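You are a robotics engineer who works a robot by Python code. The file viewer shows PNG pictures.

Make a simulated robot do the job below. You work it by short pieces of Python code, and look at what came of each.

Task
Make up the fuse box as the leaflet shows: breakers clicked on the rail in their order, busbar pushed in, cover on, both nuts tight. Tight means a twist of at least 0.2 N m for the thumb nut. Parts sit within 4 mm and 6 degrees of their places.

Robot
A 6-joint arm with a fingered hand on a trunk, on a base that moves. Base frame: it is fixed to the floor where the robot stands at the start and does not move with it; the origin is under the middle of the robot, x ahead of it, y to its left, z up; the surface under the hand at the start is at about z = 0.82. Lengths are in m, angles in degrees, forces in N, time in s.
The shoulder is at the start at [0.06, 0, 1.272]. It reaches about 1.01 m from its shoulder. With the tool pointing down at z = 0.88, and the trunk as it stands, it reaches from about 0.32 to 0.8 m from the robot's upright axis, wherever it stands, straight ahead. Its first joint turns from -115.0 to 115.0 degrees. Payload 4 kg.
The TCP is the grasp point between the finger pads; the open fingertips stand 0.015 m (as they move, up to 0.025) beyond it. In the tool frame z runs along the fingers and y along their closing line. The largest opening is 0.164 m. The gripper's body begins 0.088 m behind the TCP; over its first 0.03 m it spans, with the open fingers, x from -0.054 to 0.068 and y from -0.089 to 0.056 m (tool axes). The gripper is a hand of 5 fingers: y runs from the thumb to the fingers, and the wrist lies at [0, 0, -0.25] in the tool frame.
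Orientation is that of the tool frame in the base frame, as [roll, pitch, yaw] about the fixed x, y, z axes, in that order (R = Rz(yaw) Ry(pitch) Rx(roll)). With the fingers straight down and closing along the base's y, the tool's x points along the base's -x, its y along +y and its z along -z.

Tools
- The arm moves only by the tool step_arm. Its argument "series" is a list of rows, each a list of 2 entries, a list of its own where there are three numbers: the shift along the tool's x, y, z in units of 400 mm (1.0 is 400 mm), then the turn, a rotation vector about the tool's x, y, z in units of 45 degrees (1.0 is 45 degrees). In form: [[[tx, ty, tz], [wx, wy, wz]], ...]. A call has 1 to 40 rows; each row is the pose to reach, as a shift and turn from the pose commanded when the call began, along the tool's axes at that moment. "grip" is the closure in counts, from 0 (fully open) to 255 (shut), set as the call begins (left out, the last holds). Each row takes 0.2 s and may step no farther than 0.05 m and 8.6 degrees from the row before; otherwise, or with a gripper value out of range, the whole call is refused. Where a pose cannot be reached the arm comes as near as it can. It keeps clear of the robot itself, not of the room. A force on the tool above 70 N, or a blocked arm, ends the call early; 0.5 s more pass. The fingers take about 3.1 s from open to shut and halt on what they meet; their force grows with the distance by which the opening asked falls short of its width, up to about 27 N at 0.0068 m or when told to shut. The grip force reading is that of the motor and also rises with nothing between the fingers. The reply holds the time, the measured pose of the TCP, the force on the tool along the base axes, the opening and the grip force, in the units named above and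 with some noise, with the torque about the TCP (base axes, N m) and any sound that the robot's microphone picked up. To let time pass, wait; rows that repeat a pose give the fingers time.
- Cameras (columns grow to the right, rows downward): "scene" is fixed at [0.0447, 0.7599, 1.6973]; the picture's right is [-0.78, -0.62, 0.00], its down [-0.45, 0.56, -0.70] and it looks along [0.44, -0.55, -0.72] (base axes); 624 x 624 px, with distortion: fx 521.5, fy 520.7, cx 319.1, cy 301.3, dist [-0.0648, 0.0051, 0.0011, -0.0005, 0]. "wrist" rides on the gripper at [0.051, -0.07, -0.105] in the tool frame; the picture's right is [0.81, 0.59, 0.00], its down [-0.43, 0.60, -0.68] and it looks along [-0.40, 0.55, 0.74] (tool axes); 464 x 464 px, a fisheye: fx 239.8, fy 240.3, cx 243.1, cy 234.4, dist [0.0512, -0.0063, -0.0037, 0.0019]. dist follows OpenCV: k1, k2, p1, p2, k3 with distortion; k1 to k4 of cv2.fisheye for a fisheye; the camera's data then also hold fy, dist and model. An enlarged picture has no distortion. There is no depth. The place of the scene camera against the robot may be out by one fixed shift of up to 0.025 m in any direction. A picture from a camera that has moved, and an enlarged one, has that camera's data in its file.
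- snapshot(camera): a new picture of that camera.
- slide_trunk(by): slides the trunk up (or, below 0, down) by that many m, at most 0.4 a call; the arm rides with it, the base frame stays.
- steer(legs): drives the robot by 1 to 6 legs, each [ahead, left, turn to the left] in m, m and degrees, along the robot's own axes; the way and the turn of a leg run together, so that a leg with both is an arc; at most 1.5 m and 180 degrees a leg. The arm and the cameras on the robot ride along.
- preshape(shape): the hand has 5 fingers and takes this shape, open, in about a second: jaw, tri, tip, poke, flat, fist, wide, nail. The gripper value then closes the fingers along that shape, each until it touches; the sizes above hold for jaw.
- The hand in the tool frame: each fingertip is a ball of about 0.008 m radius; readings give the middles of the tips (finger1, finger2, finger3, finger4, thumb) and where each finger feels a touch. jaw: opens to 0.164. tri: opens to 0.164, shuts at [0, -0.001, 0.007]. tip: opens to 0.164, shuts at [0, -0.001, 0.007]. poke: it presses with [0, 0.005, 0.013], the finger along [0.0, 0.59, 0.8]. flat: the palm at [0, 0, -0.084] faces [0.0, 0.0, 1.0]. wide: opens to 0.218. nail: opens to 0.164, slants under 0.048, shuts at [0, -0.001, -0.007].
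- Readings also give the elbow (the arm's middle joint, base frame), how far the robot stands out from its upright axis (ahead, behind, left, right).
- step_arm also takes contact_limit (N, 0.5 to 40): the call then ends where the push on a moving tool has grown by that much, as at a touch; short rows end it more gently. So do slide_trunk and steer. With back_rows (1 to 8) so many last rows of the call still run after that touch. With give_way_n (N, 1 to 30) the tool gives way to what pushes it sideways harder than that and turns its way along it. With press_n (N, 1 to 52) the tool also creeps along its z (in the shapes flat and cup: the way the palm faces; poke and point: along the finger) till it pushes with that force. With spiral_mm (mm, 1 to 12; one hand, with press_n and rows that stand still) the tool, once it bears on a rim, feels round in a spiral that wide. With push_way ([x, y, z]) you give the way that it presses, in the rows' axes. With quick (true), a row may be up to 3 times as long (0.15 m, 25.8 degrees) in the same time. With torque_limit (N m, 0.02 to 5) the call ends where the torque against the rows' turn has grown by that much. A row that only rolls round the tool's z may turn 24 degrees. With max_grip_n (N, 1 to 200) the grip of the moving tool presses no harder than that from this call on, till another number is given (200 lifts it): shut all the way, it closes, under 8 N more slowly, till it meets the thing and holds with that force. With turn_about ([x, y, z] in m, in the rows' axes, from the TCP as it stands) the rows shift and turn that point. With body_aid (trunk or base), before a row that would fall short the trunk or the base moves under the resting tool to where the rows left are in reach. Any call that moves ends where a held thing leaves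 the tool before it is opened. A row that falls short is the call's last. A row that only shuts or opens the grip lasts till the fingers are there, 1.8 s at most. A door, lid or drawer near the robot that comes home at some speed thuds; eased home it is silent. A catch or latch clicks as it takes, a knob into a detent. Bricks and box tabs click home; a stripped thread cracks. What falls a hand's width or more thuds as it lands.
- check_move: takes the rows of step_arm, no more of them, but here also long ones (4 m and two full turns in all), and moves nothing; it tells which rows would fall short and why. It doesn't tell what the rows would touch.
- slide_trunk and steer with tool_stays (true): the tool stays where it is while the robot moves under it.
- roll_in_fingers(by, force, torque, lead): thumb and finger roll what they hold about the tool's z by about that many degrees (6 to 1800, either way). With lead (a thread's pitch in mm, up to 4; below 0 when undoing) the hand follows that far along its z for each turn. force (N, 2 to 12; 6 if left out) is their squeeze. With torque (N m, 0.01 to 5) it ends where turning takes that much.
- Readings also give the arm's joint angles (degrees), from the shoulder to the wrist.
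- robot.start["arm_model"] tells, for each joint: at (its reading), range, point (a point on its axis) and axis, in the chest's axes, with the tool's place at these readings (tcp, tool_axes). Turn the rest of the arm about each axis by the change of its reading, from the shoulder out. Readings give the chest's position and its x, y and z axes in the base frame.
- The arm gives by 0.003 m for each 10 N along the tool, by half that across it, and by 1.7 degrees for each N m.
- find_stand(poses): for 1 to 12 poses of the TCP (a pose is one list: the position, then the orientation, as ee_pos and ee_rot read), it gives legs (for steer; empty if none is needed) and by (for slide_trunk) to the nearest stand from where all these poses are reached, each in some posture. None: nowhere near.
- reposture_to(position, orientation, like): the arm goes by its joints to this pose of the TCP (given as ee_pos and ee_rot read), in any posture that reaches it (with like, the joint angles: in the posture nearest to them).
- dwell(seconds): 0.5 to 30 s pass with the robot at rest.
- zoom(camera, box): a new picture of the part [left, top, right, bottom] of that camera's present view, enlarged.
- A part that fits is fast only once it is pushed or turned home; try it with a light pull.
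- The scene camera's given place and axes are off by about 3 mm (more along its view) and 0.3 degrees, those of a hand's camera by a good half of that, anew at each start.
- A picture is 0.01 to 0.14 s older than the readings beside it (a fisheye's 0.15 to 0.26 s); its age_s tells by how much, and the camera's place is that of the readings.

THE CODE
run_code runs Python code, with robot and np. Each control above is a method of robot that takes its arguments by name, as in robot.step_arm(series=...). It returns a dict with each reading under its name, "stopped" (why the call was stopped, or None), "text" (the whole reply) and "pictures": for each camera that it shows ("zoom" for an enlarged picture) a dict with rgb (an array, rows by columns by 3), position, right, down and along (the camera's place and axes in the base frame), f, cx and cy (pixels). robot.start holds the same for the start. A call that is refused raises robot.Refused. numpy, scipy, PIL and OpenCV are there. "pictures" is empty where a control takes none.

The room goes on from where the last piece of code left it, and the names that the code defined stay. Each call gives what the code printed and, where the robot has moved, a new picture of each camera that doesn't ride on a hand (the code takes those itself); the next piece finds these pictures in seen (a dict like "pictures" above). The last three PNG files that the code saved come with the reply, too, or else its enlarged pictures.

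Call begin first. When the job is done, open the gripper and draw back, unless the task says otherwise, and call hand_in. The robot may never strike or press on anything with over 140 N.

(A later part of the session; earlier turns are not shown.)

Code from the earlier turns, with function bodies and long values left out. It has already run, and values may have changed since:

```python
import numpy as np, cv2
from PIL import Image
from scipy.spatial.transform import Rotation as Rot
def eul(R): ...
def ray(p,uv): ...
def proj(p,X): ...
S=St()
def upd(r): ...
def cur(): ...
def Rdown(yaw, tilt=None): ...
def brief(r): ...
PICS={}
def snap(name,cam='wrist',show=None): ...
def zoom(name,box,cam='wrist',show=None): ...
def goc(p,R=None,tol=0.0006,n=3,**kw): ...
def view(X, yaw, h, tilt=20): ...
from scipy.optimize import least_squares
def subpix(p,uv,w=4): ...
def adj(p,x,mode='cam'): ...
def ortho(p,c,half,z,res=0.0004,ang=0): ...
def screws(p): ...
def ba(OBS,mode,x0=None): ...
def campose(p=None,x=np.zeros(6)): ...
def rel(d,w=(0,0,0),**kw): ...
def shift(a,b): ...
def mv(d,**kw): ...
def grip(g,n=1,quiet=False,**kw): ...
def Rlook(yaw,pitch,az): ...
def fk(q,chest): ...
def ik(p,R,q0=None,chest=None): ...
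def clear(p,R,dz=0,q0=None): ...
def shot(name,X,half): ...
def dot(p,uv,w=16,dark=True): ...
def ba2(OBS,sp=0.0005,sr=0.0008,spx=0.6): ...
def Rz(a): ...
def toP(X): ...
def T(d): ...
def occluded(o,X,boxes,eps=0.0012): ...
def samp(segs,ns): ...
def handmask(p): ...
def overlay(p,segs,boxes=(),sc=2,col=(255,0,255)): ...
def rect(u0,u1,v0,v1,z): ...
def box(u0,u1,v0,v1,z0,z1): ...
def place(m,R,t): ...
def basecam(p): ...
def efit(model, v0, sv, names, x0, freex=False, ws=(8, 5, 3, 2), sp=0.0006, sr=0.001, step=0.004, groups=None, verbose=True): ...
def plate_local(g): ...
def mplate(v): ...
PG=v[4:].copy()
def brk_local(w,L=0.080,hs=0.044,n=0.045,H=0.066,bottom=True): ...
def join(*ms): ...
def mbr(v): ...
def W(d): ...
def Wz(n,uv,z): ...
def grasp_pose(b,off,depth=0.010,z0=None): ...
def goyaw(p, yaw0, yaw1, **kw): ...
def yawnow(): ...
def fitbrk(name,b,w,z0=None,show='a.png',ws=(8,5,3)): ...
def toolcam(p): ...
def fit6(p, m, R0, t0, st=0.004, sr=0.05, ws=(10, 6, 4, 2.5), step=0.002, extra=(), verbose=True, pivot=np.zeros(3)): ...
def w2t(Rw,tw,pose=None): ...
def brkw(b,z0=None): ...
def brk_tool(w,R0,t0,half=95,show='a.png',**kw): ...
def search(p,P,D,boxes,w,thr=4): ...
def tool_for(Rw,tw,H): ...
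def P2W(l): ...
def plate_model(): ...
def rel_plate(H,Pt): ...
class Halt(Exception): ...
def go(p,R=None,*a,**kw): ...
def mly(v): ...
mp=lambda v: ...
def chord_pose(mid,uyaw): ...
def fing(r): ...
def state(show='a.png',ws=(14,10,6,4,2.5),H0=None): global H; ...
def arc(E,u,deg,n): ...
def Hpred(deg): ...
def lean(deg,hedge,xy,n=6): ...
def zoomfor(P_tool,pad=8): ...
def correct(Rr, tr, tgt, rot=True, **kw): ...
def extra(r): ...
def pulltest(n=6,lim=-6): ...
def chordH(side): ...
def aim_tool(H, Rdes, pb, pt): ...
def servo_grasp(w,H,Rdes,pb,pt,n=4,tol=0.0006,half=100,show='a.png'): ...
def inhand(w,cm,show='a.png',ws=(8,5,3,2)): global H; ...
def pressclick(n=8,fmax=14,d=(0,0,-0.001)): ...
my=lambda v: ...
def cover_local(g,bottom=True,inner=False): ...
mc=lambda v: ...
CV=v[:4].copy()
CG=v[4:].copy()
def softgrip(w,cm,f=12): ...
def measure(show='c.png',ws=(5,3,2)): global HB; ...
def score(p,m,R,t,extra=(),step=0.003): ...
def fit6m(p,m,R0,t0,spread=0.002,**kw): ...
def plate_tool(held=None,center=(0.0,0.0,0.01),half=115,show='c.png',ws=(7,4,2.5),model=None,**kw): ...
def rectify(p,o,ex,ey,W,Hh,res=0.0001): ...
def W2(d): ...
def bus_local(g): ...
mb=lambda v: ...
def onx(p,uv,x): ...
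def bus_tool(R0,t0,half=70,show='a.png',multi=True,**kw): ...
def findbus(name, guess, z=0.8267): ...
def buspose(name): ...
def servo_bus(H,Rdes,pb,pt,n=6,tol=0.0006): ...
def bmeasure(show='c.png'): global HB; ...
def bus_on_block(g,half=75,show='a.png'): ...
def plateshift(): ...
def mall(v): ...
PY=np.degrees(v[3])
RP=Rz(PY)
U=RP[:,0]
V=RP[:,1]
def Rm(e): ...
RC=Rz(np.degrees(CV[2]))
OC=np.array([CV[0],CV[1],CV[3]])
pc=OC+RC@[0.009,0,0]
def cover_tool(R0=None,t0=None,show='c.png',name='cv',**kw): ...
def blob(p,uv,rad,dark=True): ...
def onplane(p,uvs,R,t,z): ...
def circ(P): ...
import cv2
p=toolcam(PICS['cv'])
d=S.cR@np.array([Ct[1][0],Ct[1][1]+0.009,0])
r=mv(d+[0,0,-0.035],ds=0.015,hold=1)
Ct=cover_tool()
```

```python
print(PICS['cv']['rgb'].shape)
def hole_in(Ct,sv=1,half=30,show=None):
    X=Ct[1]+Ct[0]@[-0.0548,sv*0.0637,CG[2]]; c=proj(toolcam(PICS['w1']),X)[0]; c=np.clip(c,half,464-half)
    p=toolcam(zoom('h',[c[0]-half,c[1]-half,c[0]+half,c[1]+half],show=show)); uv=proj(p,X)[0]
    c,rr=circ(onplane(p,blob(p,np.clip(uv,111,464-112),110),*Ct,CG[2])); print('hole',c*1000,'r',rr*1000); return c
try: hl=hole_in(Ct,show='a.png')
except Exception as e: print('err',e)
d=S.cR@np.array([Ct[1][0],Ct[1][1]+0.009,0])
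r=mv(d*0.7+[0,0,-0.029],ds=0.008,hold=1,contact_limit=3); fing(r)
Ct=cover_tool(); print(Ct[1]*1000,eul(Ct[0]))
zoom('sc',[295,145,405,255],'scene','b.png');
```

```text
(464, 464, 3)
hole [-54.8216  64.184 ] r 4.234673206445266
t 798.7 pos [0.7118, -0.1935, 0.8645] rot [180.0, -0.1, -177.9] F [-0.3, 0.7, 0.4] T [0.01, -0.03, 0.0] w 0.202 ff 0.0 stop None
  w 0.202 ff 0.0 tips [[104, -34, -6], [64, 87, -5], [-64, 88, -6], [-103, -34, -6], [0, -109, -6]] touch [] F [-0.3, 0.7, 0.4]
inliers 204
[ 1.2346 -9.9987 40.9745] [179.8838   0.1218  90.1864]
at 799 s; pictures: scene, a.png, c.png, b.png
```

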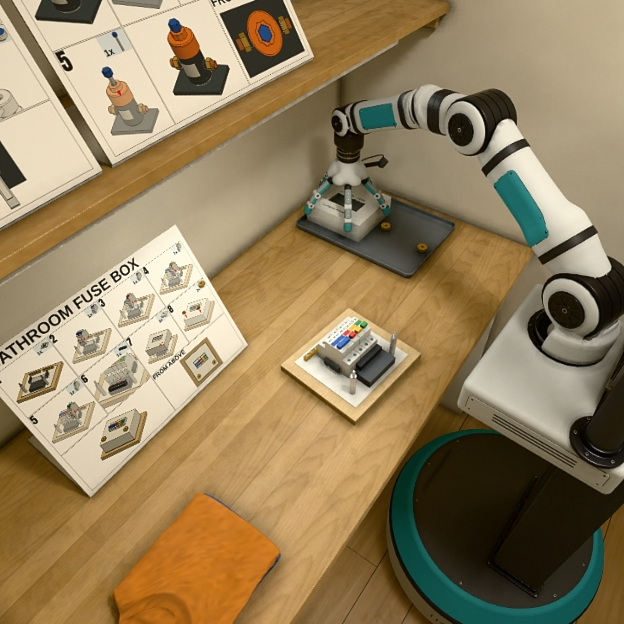

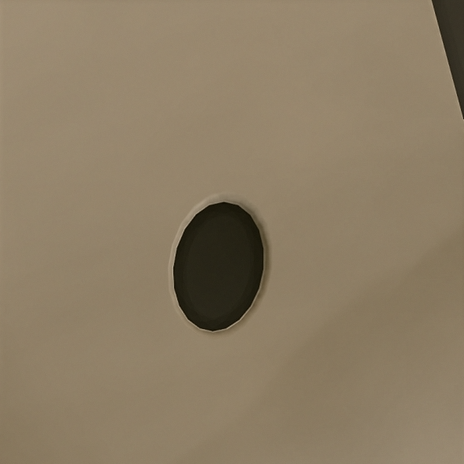

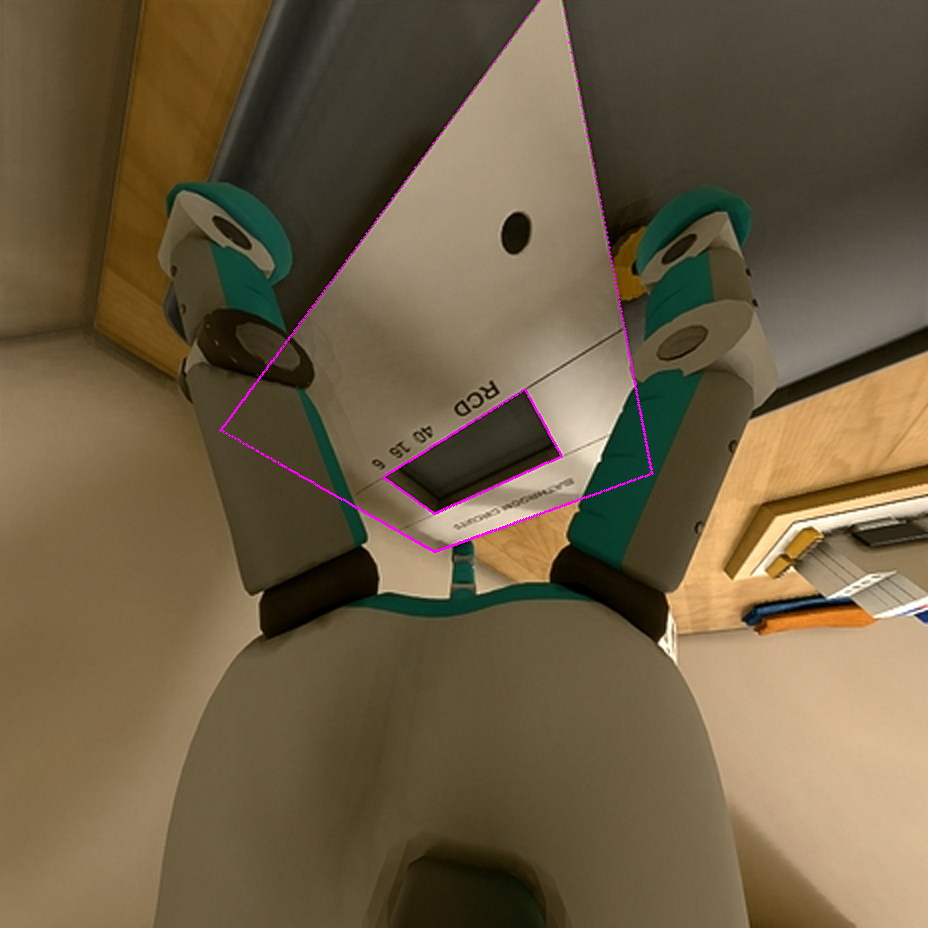

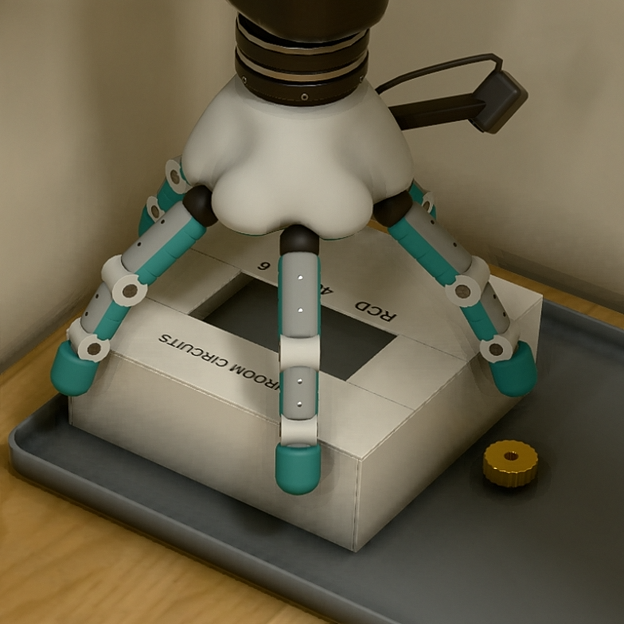

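```python
r=mv(S.cR@np.array([0.0008,-0.0007,0.001]),hold=1)
r=grip(36,n=2); fing(r)
r=grip(255,n=6,max_grip_n=6); fing(r)
r=grip(255,n=4,max_grip_n=15); fing(r); print(extra(r))
Ct=cover_tool(*Ct); print(Ct[1]*1000,eul(Ct[0]))
zoom('sc',[295,145,405,255],'scene','b.png');
```

```text
t 799.2 pos [0.7086, -0.1941, 0.8627] rot [180.0, -0.1, -177.9] F [0.9, 0.7, -0.9] T [0.01, 0.01, 0.01] w 0.202 ff 0.0 stop None
t 800.7 pos [0.7098, -0.1948, 0.8649] rot [180.0, -0.1, -177.9] F [-1.8, 1.5, 2.8] T [-0.01, -0.01, -0.01] w 0.184 ff 2.3 stop None
  w 0.184 ff 2.3 tips [[93, -31, 2], [55, 78, 2], [-56, 79, 2], [-94, -31, 0], [0, -99, 0]] touch [[83, -30, -15], [54, 70, -14], [-54, 70, -15], [-86, -31, -15], [-1, -90, -15]] F [-0.13, 0.69, 1.52]
t 802.1 pos [0.71, -0.1951, 0.8645] rot [179.8, -0.1, -178.0] F [0.2, 1.8, 3.4] T [0.05, 0.03, 0.01] w 0.1863 ff 5.8 stop None
  w 0.1863 ff 5.8 tips [[93, -31, 2], [57, 78, 2], [-57, 78, 2], [-93, -31, 0], [0, -99, 0]] touch [[83, -30, -14], [55, 69, -15], [-55, 70, -15], [-86, -30, -15], [0, -91, -12]] F [-0.32, 1.71, 3.06]
t 803.0 pos [0.7099, -0.195, 0.8649] rot [179.7, 0.0, -177.9] F [-0.9, 1.2, 4.4] T [0.1, 0.03, 0.01] w 0.1775 ff 14.8 stop None
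  w 0.1775 ff 14.8 tips [[90, -29, 2], [54, 76, 3], [-54, 77, 4], [-92, -29, 1], [0, -97, 2]] touch [[84, -30, -14], [52, 69, -12], [-53, 70, -12], [-86, -30, -14], [0, -91, -10]] F [-0.8, 1.8, 3.61]
[]
inliers 155
[ -0.5638 -10.8634  38.6549] [-179.9898    0.1151   90.2202]
at 803 s; pictures: scene, c.png, b.png
```

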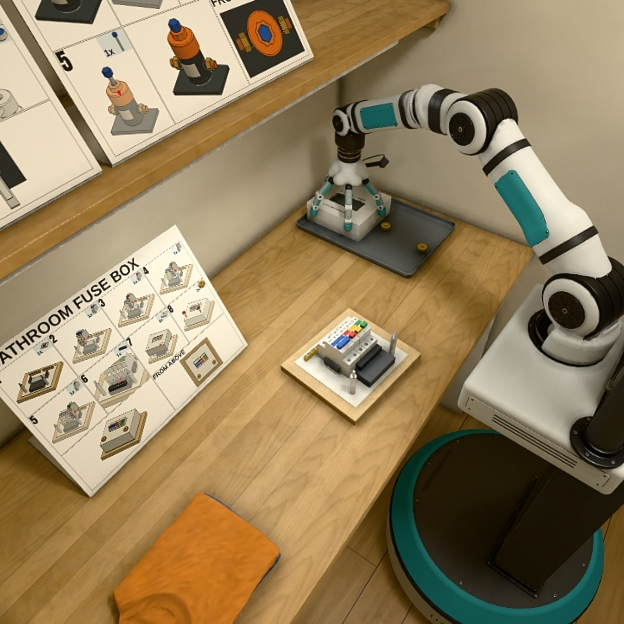

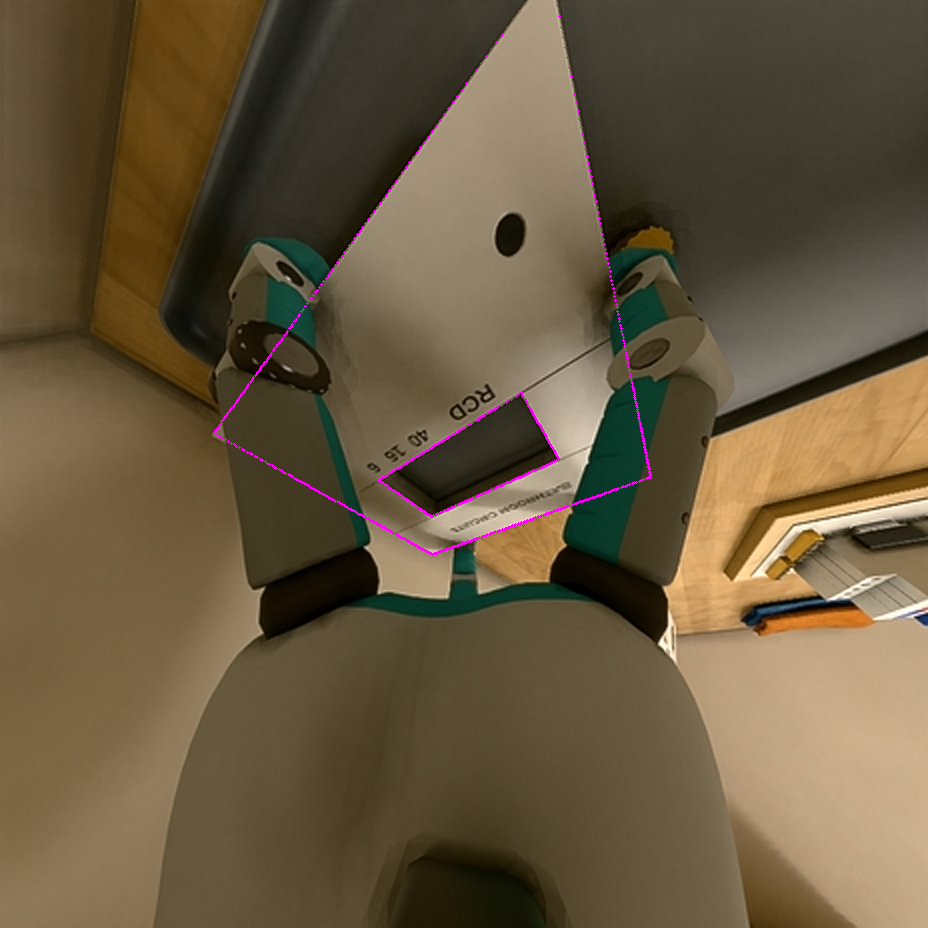

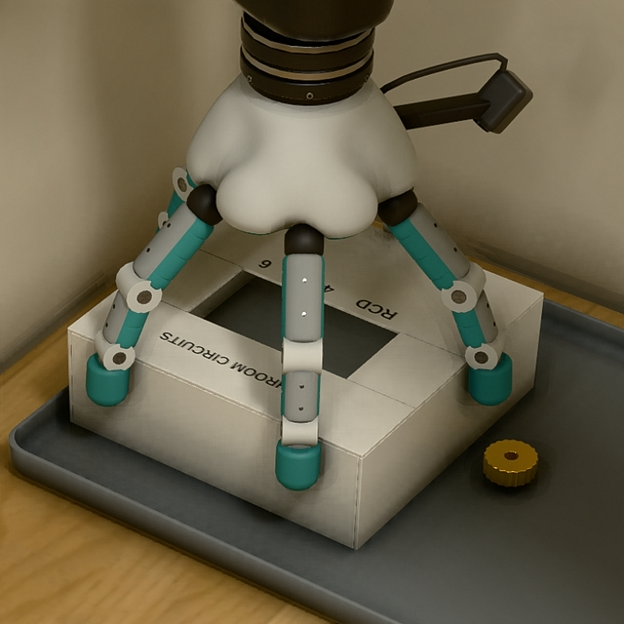

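```python
r=mv([0,0,0.010],ds=0.003,hold=2); fing(r); print(extra(r))
Ct=cover_tool(*Ct,show=None); print(Ct[1]*1000,eul(Ct[0]))
r=upd(robot.dwell(seconds=5)); fing(r)
Ct=cover_tool(*Ct); print(Ct[1]*1000,eul(Ct[0]))
zoom('sc',[295,145,405,255],'scene','b.png');
```

```text
t 804.4 pos [0.7075, -0.1953, 0.8739] rot [179.9, 0.0, -177.9] F [0.3, 0.4, -3.0] T [0.04, 0.01, 0.01] w 0.1768 ff 14.5 stop None
  w 0.1768 ff 14.5 tips [[90, -30, 2], [54, 74, 3], [-54, 75, 2], [-93, -30, 1], [-1, -99, 1]] touch [[85, -29, -14], [54, 67, -11], [-54, 69, -12], [-86, -29, -15], [0, -91, -11]] F [-0.33, 0.1, -3.83]
[]
inliers 173
[ -0.4993 -11.9105  38.9982] [179.9927  -0.0646  90.1453]
  w 0.1764 ff 14.7 tips [[90, -30, 2], [55, 75, 3], [-56, 76, 2], [-93, -30, 1], [0, -97, 2]] touch [[84, -29, -14], [54, 69, -12], [-55, 70, -12], [-86, -30, -14], [0, -90, -14]] F [0.03, 0.08, -3.36]
inliers 177
[ -0.5037 -11.128   39.1893] [179.9671   0.1539  90.2121]
at 809 s; pictures: scene, c.png, b.png
```

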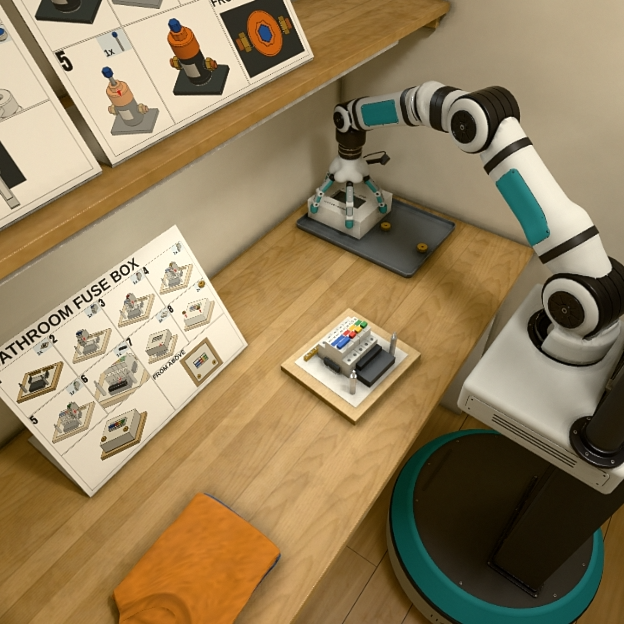

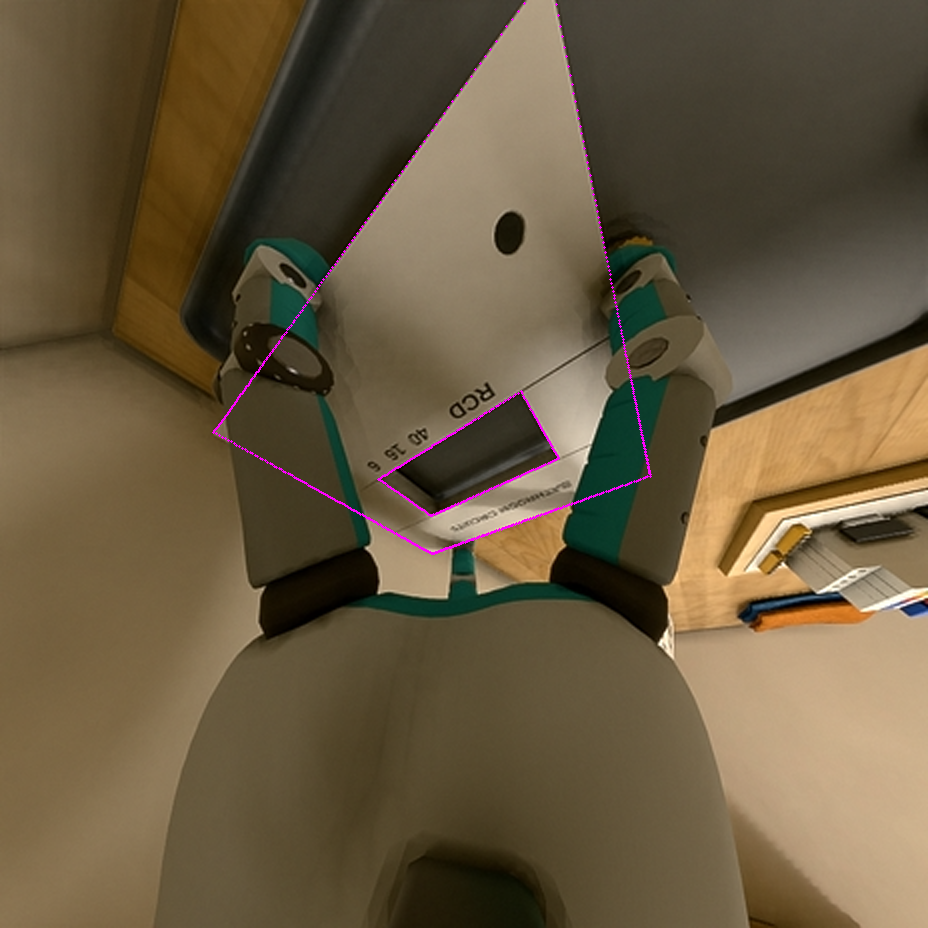

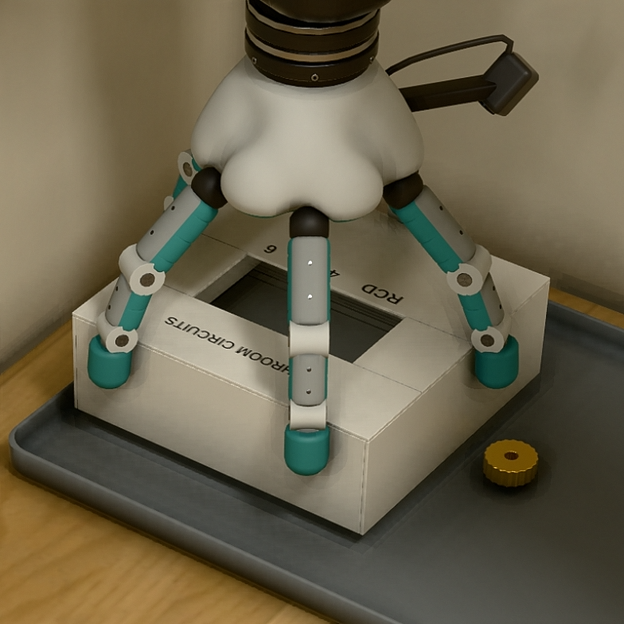

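```python
r=mv([0,0,0.022],ds=0.006)
r=go([0.57,-0.04,0.897],Rdown(2),ds=0.012,gain=0); fing(r)
Ct=cover_tool(*Ct,show=None); print(Ct[1]*1000,eul(Ct[0]))
r=go([0.55,-0.02,0.897],Rdown(PY-90),ds=0.012,da=4,hold=1); fing(r)
Ct=cover_tool(*Ct); print(Ct[1]*1000,eul(Ct[0]))
```

```text
t 810.6 pos [0.7095, -0.1965, 0.8957] rot [179.9, 0.0, -177.9] F [0.0, -0.6, -2.8] T [0.07, -0.01, 0.04] w 0.1765 ff 15.1 stop None
t 814.7 pos [0.5731, -0.0394, 0.8983] rot [179.9, 0.0, -177.9] F [0.6, 0.1, -3.8] T [0.05, 0.0, 0.01] w 0.1842 ff 15.0 stop None
  w 0.1842 ff 15.0 tips [[90, -30, 2], [55, 75, 3], [-56, 77, 3], [-91, -30, 0], [0, -96, 2]] touch [[84, -29, -14], [55, 69, -12], [-54, 70, -14], [-86, -30, -14], [0, -91, -14]] F [0.6, 0.1, -3.8]
inliers 173
[ -0.5344 -10.9245  39.1315] [179.8544   0.1695  90.2119]
t 820.2 pos [0.5526, -0.018, 0.8981] rot [-180.0, 0.0, 86.4] F [-0.5, 0.0, -3.0] T [-0.02, -0.05, 0.02] w 0.1761 ff 15.0 stop None
  w 0.1761 ff 15.0 tips [[90, -30, 2], [54, 76, 2], [-56, 76, 2], [-91, -30, 0], [0, -94, 2]] touch [[86, -28, -14], [55, 70, -12], [-55, 70, -13], [-87, -30, -14], [0, -90, -13]] F [-0.5, 0.0, -3.0]
inliers 172
[ -0.743  -10.7286  39.0735] [179.7252   0.2616  90.3244]
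at 820 s; pictures: scene, c.png
```

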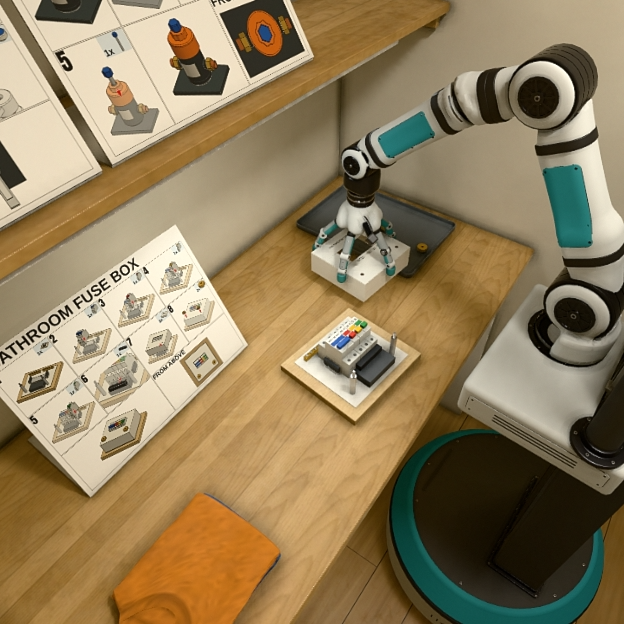

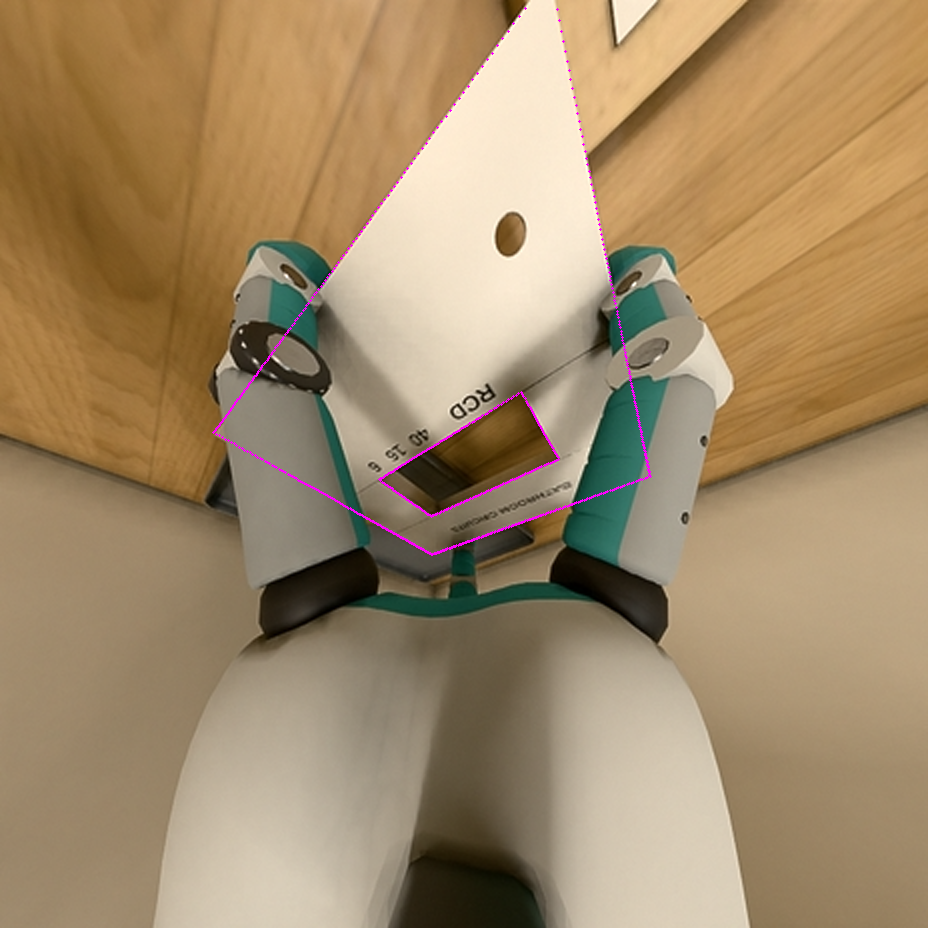

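```python
HC=(Rot.from_euler('xyz',[179.9,0.12,90.22],degrees=True).as_matrix(),np.array([-0.0006,-0.0110,0.0391]))
HB=HC
r=go([0.51,0.0,0.978],Rdown(PY-90),ds=0.012)
pt,Rt=tool_for(RP,P2W([0.07,-0.07,0.096]),HC); print(pt,eul(Rt))
r=go(pt,Rt,ds=0.012,hold=1); fing(r)
snap('w_a','wrist','a.png')
zoom('sc',[275,240,435,400],'scene','b.png');
```

```text
t 822.3 pos [0.511, 0.0005, 0.9776] rot [-180.0, 0.0, 86.4] F [0.0, 0.6, -3.9] T [-0.02, -0.08, 0.02] w 0.1804 ff 14.6 stop None
[0.4777 0.1315 0.9769] [-179.8804   -0.1005   86.57  ]
t 826.1 pos [0.4774, 0.1305, 0.9764] rot [-179.7, -0.2, 86.4] F [0.0, -0.9, -4.0] T [0.03, 0.01, -0.02] w 0.1757 ff 14.7 stop None
  w 0.1757 ff 14.7 tips [[90, -30, 2], [54, 76, 2], [-55, 76, 2], [-92, -31, 1], [0, -96, 3]] touch [[84, -29, -12], [55, 70, -12], [-55, 70, -12], [-86, -29, -14], [0, -90, -12]] F [0.0, -0.9, -4.0]
at 826 s; pictures: scene, a.png, b.png
```

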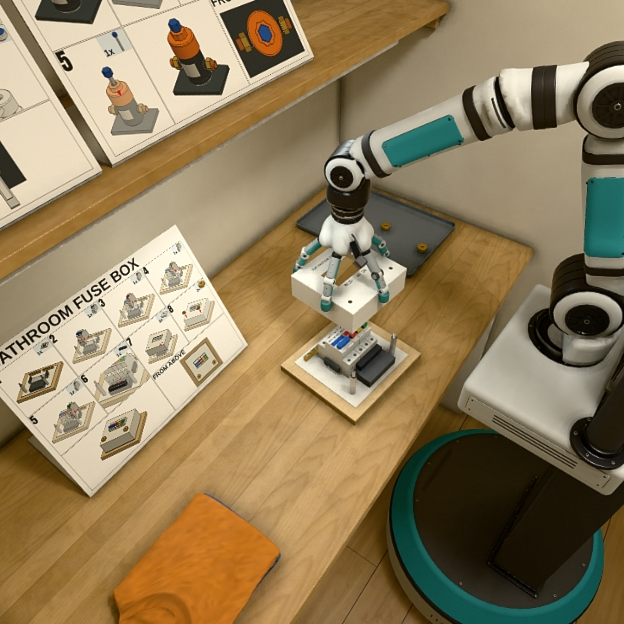

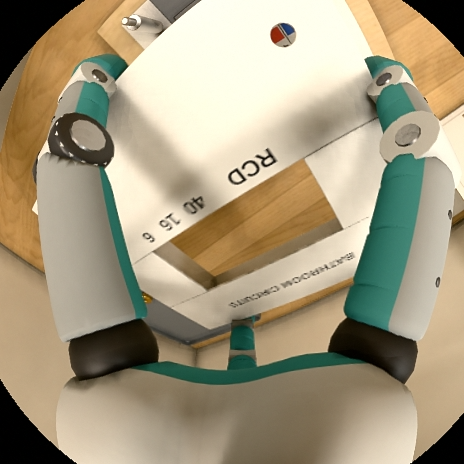

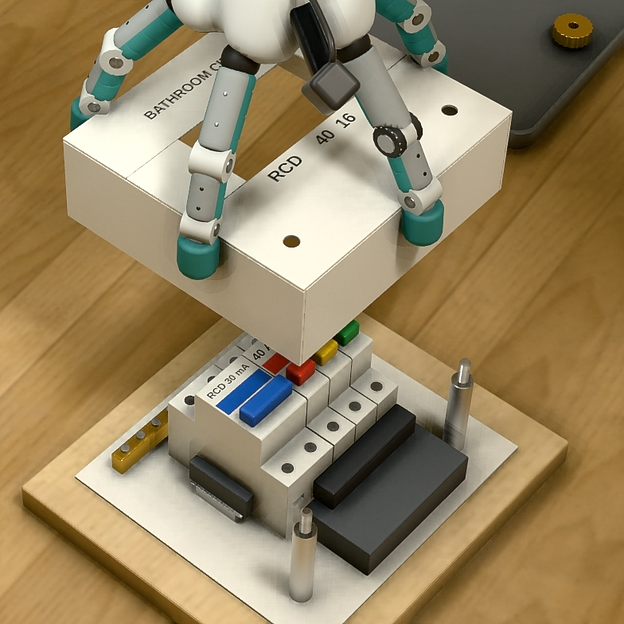

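```python
PO2=np.array([0.4003,0.2063,0.8418]); PO=PO2; 
pt,Rt=tool_for(RP,P2W([0,0,0.096]),HC); print(pt,eul(Rt),P2W([0,0,0]))
r=go(pt,Rt,ds=0.012,hold=1,gain=0); fing(r)
r=mv([0,0,-0.05],ds=0.008,contact_limit=3,hold=1); fing(r)
def scene_rel(show='b.png'):
    p=zoom('sc',[278,270,428,420],'scene')
    pm,Rq=cur(); pe=(pm+S.cp)/2; Rc,tc=S.cR@HC[0],pe+S.cR@HC[1]
    mc=cover_local(CG); mp=plate_model(); ex=place(mc,Rc,tc)[1]
    # camera offset from the plate
    m=(rect(-PG[0],PG[0],-PG[1],PG[1],0),[])
    best=None
    for dx in (-0.006,-0.003,0,0.003,0.006):
        for dy in (-0.006,-0.003,0,0.003,0.006):
            s=score(p,mp,RP,PO+[dx,dy,0],[(R_,c_+[dx,dy,0],h_) for R_,c_,h_ in ex])+score(p,mc,Rc,tc+[dx,dy,0],[])
            if best is None or s>best[0]: best=(s,dx,dy)
    o=np.array([best[1],best[2],0])
    def fit3(m,R0,t0,ex):
        z=np.zeros(3); ns=[max(3,int(np.linalg.norm(b-a)/0.002)) for a,b in m[0]]; Pl,Dl=samp(m[0],ns)
        pose=lambda z:(Rz(np.degrees(z[2]))@R0,t0+[z[0],z[1],0])
        for w in (9,6,4,2.5):
            R,t=pose(z); ok,tg,nn=search(p,Pl@R.T+t,Dl@R.T,place(m,R,t)[1]+ex,w)
            def f(z):
                R,t=pose(z); e=((proj(p,Pl[ok]@R.T+t)-tg[ok])*nn[ok]).sum(1)
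                return np.r_[np.sign(e)*np.sqrt(np.log1p((e/(0.25*w))**2))*0.25*w,z/[0.004,0.004,0.03]]
            z=least_squares(f,z,x_scale=0.001).x
        return pose(z)
    C=fit3(mc,Rc,tc+o,[]); Pp=fit3(mp,RP,PO+o,place(mc,*C)[1])
    if show: Image.fromarray(overlay(p,*join(place(mp,*Pp),place(mc,*C)))).save(show)
    print('offset',o,'plate',Pp[1]-PO,'cover',C[1]-tc); return rel_plate(C,Pp)
Rr,tr=scene_rel()
snap('w_a','wrist','a.png');
```

```text
[0.4114 0.2062 0.9769] [-179.8804   -0.1005   86.57  ] [0.4003 0.2063 0.8418]
t 828.6 pos [0.4153, 0.206, 0.9778] rot [-179.7, -0.2, 86.4] F [-0.6, -0.1, -3.7] T [0.02, -0.03, 0.01] w 0.1764 ff 14.7 stop None
  w 0.1764 ff 14.7 tips [[90, -30, 2], [54, 76, 2], [-55, 76, 2], [-92, -31, 1], [0, -96, 3]] touch [[84, -30, -14], [55, 70, -12], [-55, 70, -13], [-86, -30, -14], [-1, -90, -12]] F [-0.6, -0.1, -3.7]
t 831.3 pos [0.4125, 0.2052, 0.9286] rot [-179.7, -0.2, 86.4] F [-0.5, 0.1, -4.0] T [0.0, -0.04, -0.01] w 0.1757 ff 14.6 stop None
  w 0.1757 ff 14.6 tips [[90, -30, 2], [56, 75, 2], [-55, 76, 2], [-92, -31, 1], [0, -96, 3]] touch [[83, -28, -13], [55, 70, -11], [-55, 70, -13], [-86, -29, -12], [0, -89, -13]] F [-0.5, 0.1, -4.0]
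offset [0.006 0.003 0.   ] plate [0.0108 0.0063 0.    ] cover [0.0059 0.0014 0.    ]
in plate frame: pos mm [-3.9899 -5.6789 46.861 ] rotvec [-0.      0.      0.5856]
at 831 s; pictures: scene, b.png, a.png
```

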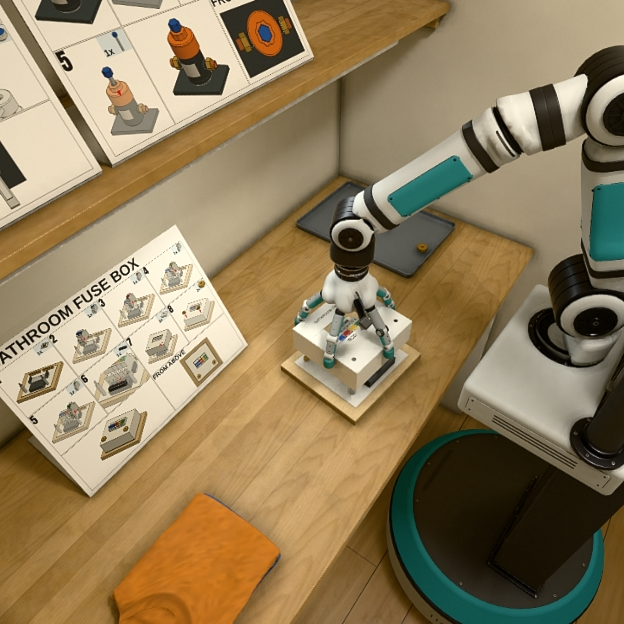

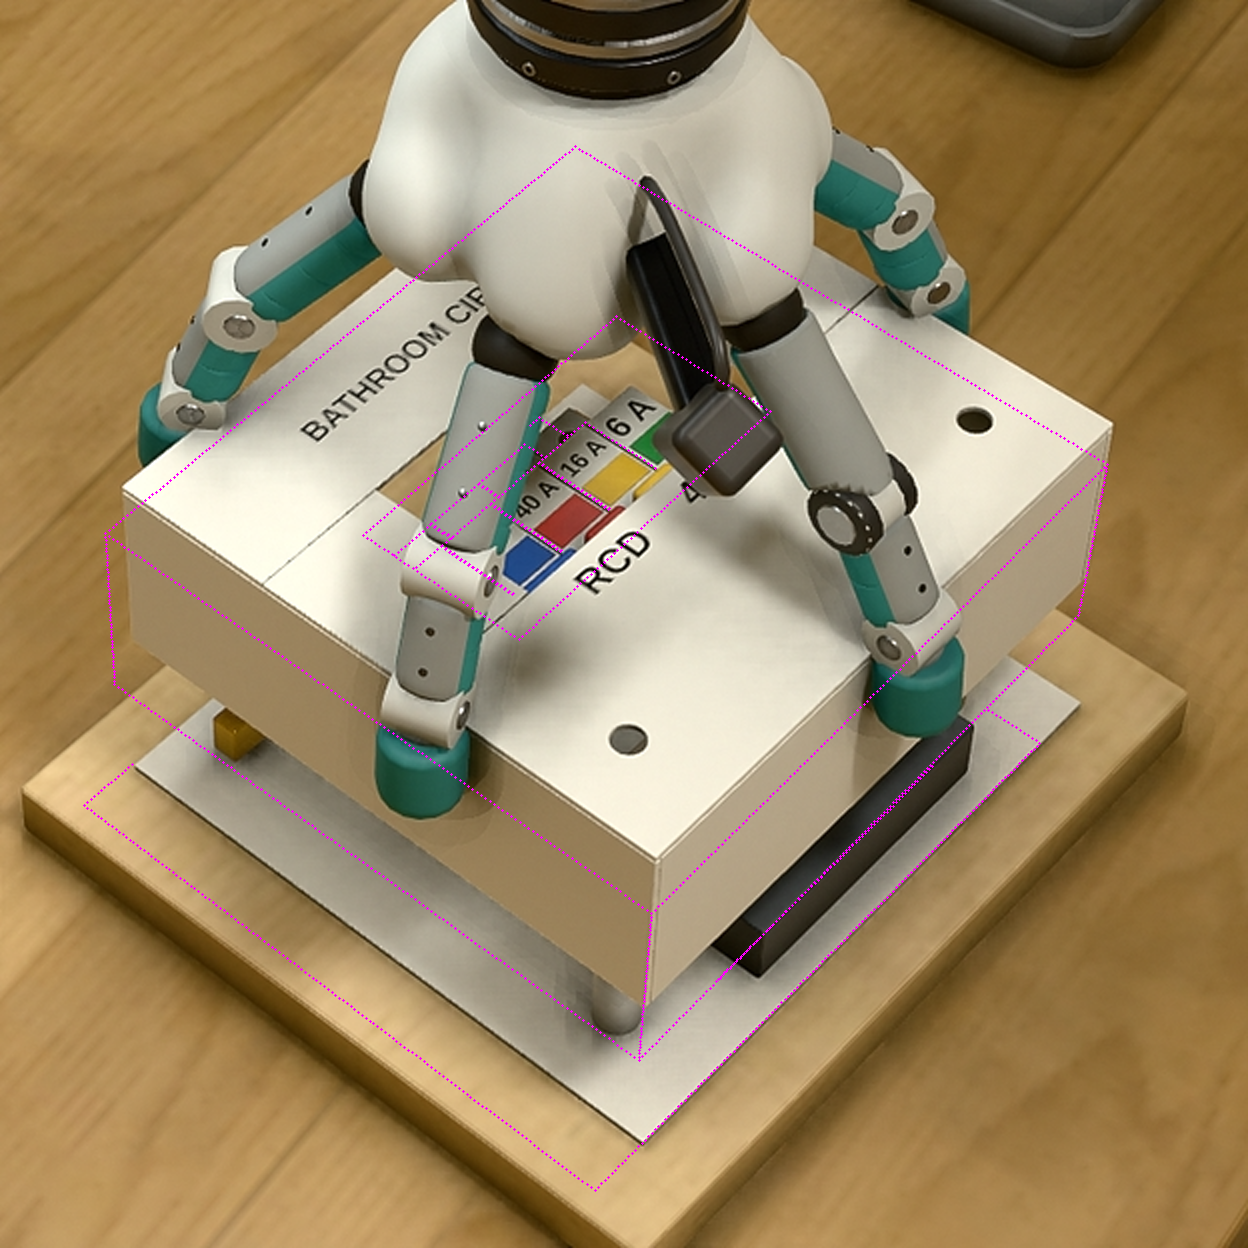

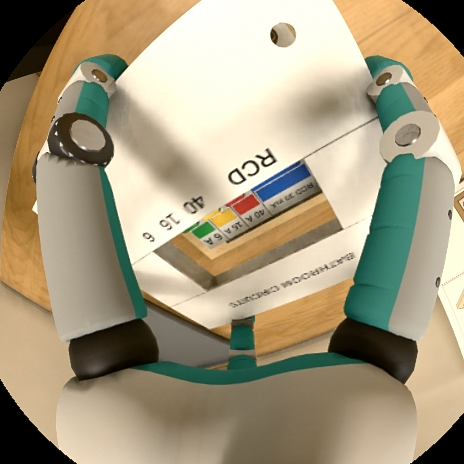

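```python
p=PICS['sc']
def planept(p,uv,z):
    o,d=ray(p,uv); return o+d*(z-o[2])/d[2]
sheet=[((136,768),(1,1)),((643,1143),(-1,1)),((1080,706),(-1,-1))]
cov=[((122,491),(1,1)),((659,860),(-1,1)),((1112,425),(-1,-1))]
def res(o): return np.concatenate([proj(p,P2W([s[0]*PG[0],s[1]*PG[1],0])+o)[0]-np.array(uv)/2+0.25 for uv,s in sheet])
s=least_squares(res,np.zeros(3),x_scale=0.001); print(s.x,s.fun); SO=s.x
pm,Rq=cur(); tc=(pm+S.cp)/2+S.cR@HC[1]; print(RP.T@(tc-PO))
for uv,sg in cov: print(RP.T@(planept(p,np.array(uv)/2-0.25,tc[2]+CG[2]+SO[2])-SO-PO)*1000-np.array([sg[0]*CG[0],sg[1]*CG[1],0])*1000)
def scene_rel(show='b.png'):
    p=dict(zoom('sc',[278,270,428,420],'scene')); p['position']=np.array(p['position'])-SO
    pm,Rq=cur(); pe=(pm+S.cp)/2; Rc,tc=S.cR@HC[0],pe+S.cR@HC[1]
    mc=cover_local(CG); mp=(rect(-PG[0],PG[0],-PG[1],PG[1],0),[])
    def fit3(m,R0,t0,ex):
        z=np.zeros(3); ns=[max(3,int(np.linalg.norm(b-a)/0.002)) for a,b in m[0]]; Pl,Dl=samp(m[0],ns)
        pose=lambda z:(Rz(np.degrees(z[2]))@R0,t0+[z[0],z[1],0])
        for w in (9,6,4,2.5):
            R,t=pose(z); ok,tg,nn=search(p,Pl@R.T+t,Dl@R.T,place(m,R,t)[1]+ex,w)
            def f(z):
                R,t=pose(z); e=((proj(p,Pl[ok]@R.T+t)-tg[ok])*nn[ok]).sum(1)
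                return np.r_[np.sign(e)*np.sqrt(np.log1p((e/(0.25*w))**2))*0.25*w,z/[0.004,0.004,0.03]]
            z=least_squares(f,z,x_scale=0.001).x
        return pose(z)
    C=fit3(mc,Rc,tc,[]); Pp=fit3(mp,RP,PO,place(mc,*C)[1])
    if show: Image.fromarray(overlay(p,*join(place(mp,*Pp),place(mc,*C)))).save(show)
    print('plate',(Pp[1]-PO)*1000,'cover',(C[1]-tc)*1000); return rel_plate(C,Pp)
Rr,tr=scene_rel()
def cover_views(sh=('a.png','c.png')):
    pm,Rq=cur(); Pt=w2t(RP,PO,((S.cp+pm)/2,S.cR))
    def ring(c,r,n=16): 
        P=[np.array(c)+[r*np.cos(a),r*np.sin(a),0] for a in np.linspace(0,2*np.pi,n+1)]; return list(zip(P[:-1],P[1:]))
    stud=(ring([-0.0542,0.0635,0.069],0.003)+ring([-0.0542,0.0635,0.055],0.0065),[])
    p=toolcam(zoom('h',[258,10,308,60])); Image.fromarray(overlay(p,*join(place(stud,*Pt),place((ring([-0.0548,0.0642,CG[2]],0.00425),[]),*HC)))).save(sh[0])
    p=toolcam(zoom('gp',[160,120,350,310])); Image.fromarray(overlay(p,*join(place(plate_model(),*Pt),place(cover_local(CG),*HC)))).save(sh[1])
cover_views()
```

```text
[ 0.0107 -0.0133 -0.0045] [ 0.2635 -1.2215 -0.1866  0.493  -0.0634  0.6988]
[ 0.0006 -0.0004  0.0469]
[  2.8151   0.45   102.0444]
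[  3.3187  -1.8085 102.0444]
[  4.3505  -1.8188 102.0444]
plate [ 0.632  -0.1399  0.    ] cover [ 3.2498 -0.6263  0.    ]
in plate frame: pos mm [ 3.2234 -0.7787 46.861 ] rotvec [-0.      0.     -0.0634]
at 831 s; pictures: b.png, a.png, c.png
```

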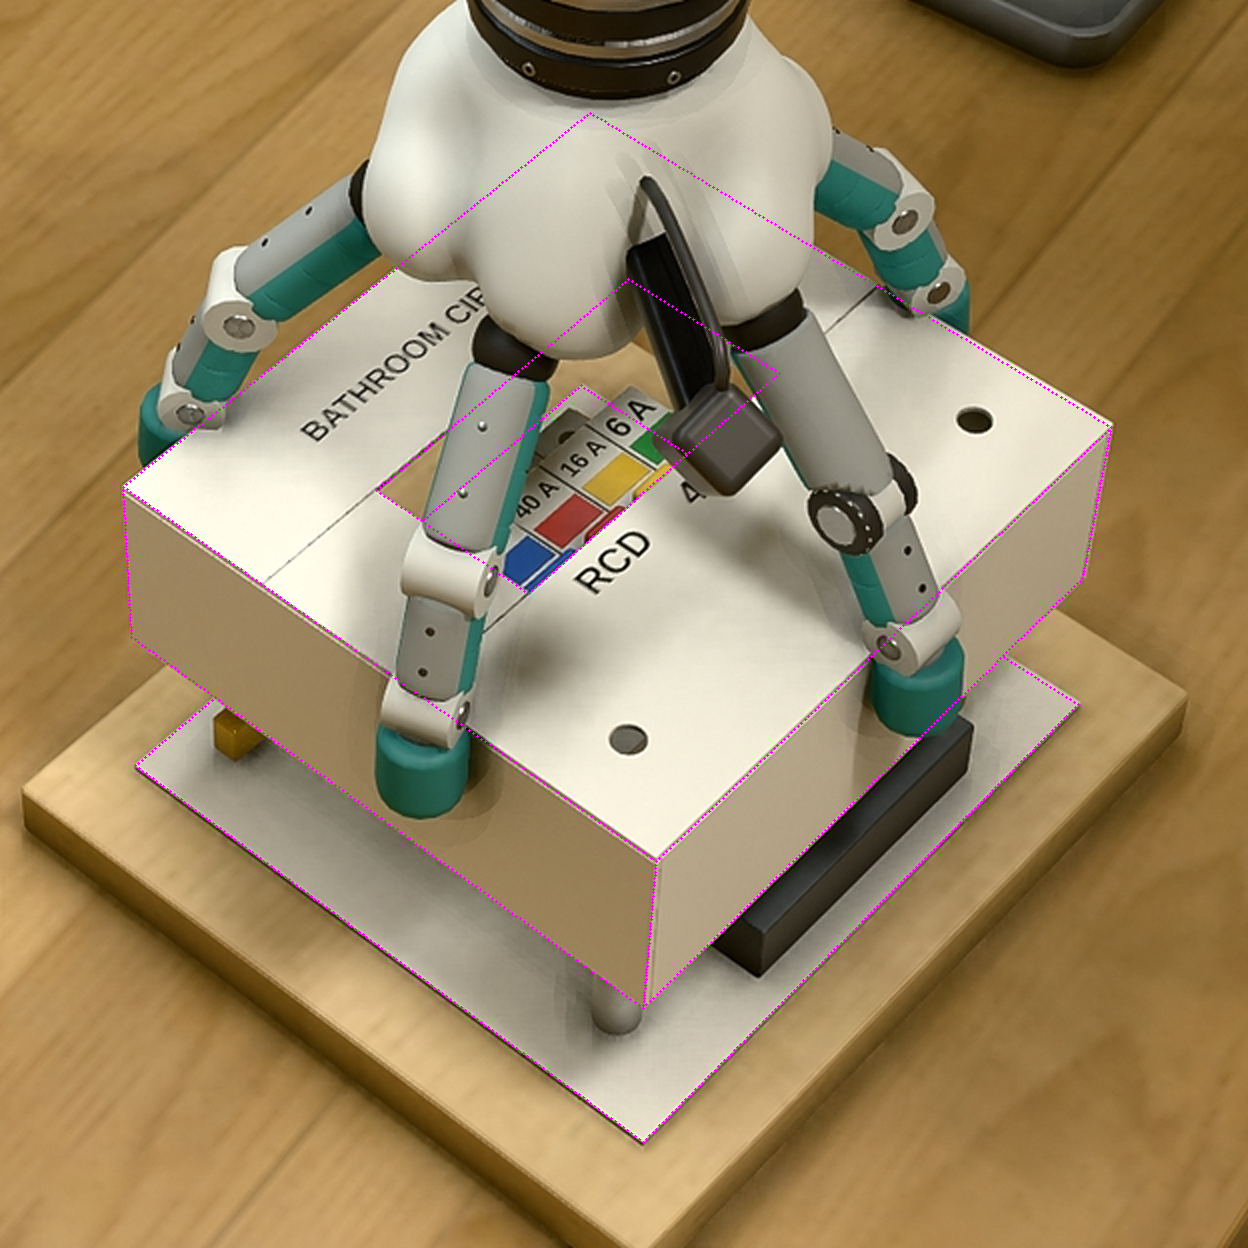

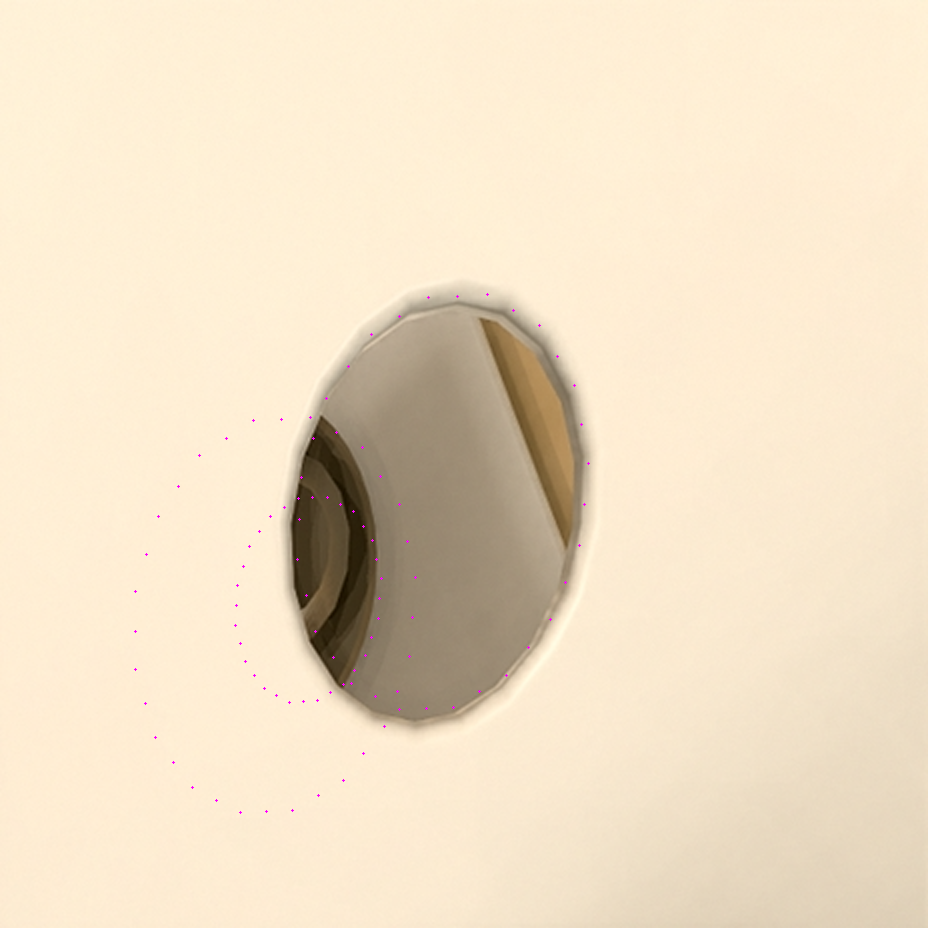

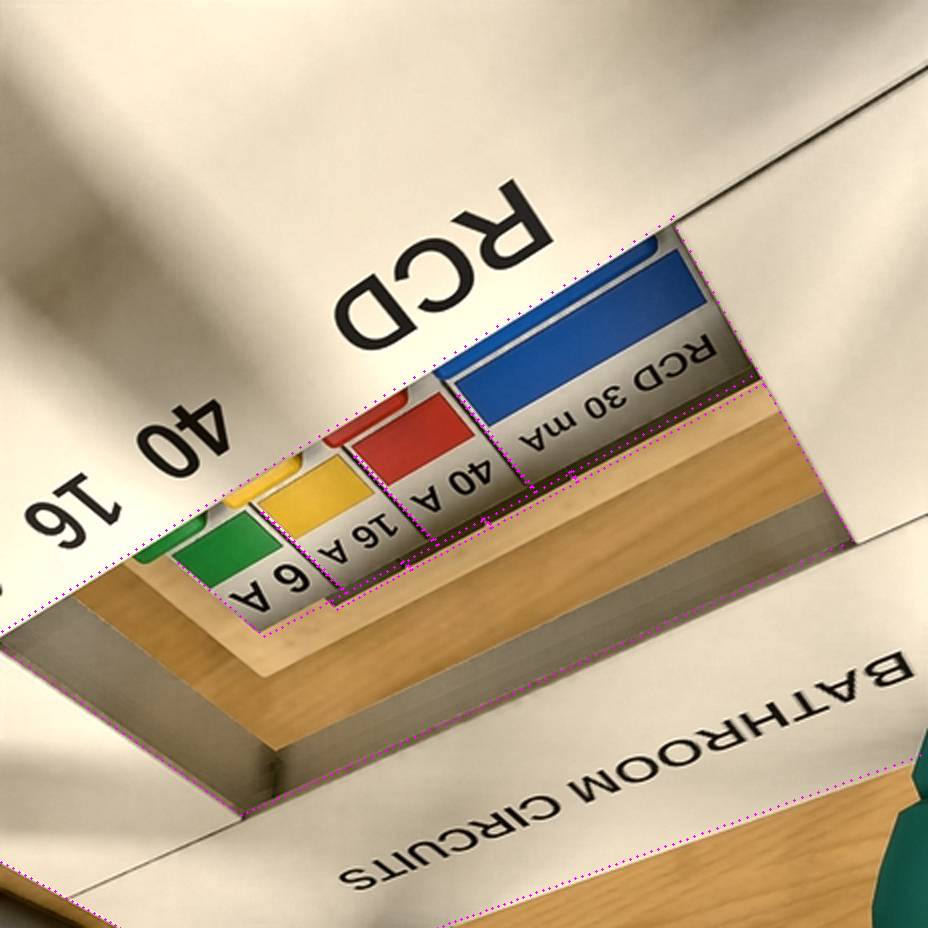

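```python
r=mv(-U*0.0027+V*0.0004+[0,0,-0.002],hold=1)
r=mv([0,0,-0.014],ds=0.004,contact_limit=2.5,hold=1); fing(r)
Rr,tr=scene_rel(); cover_views()
```

```text
t 832.2 pos [0.4106, 0.205, 0.9279] rot [-179.7, -0.2, 86.4] F [-0.3, 0.4, -3.6] T [-0.01, -0.06, 0.02] w 0.1765 ff 15.7 stop None
t 833.7 pos [0.4102, 0.2065, 0.9123] rot [-179.7, -0.2, 86.4] F [-0.4, 0.0, -3.8] T [0.01, -0.01, -0.01] w 0.1765 ff 15.0 stop None
  w 0.1765 ff 15.0 tips [[90, -30, 2], [56, 75, 3], [-56, 75, 2], [-92, -31, 1], [0, -96, 3]] touch [[84, -29, -13], [55, 69, -12], [-56, 69, -12], [-86, -29, -15], [0, -90, -12]] F [-0.4, 0.0, -3.8]
plate [ 0.6252 -0.1388  0.    ] cover [ 3.1767 -0.1796  0.    ]
in plate frame: pos mm [ 0.5947  0.4471 30.711 ] rotvec [-0.      0.     -0.0647]
at 834 s; pictures: scene, b.png, a.png, c.png
```

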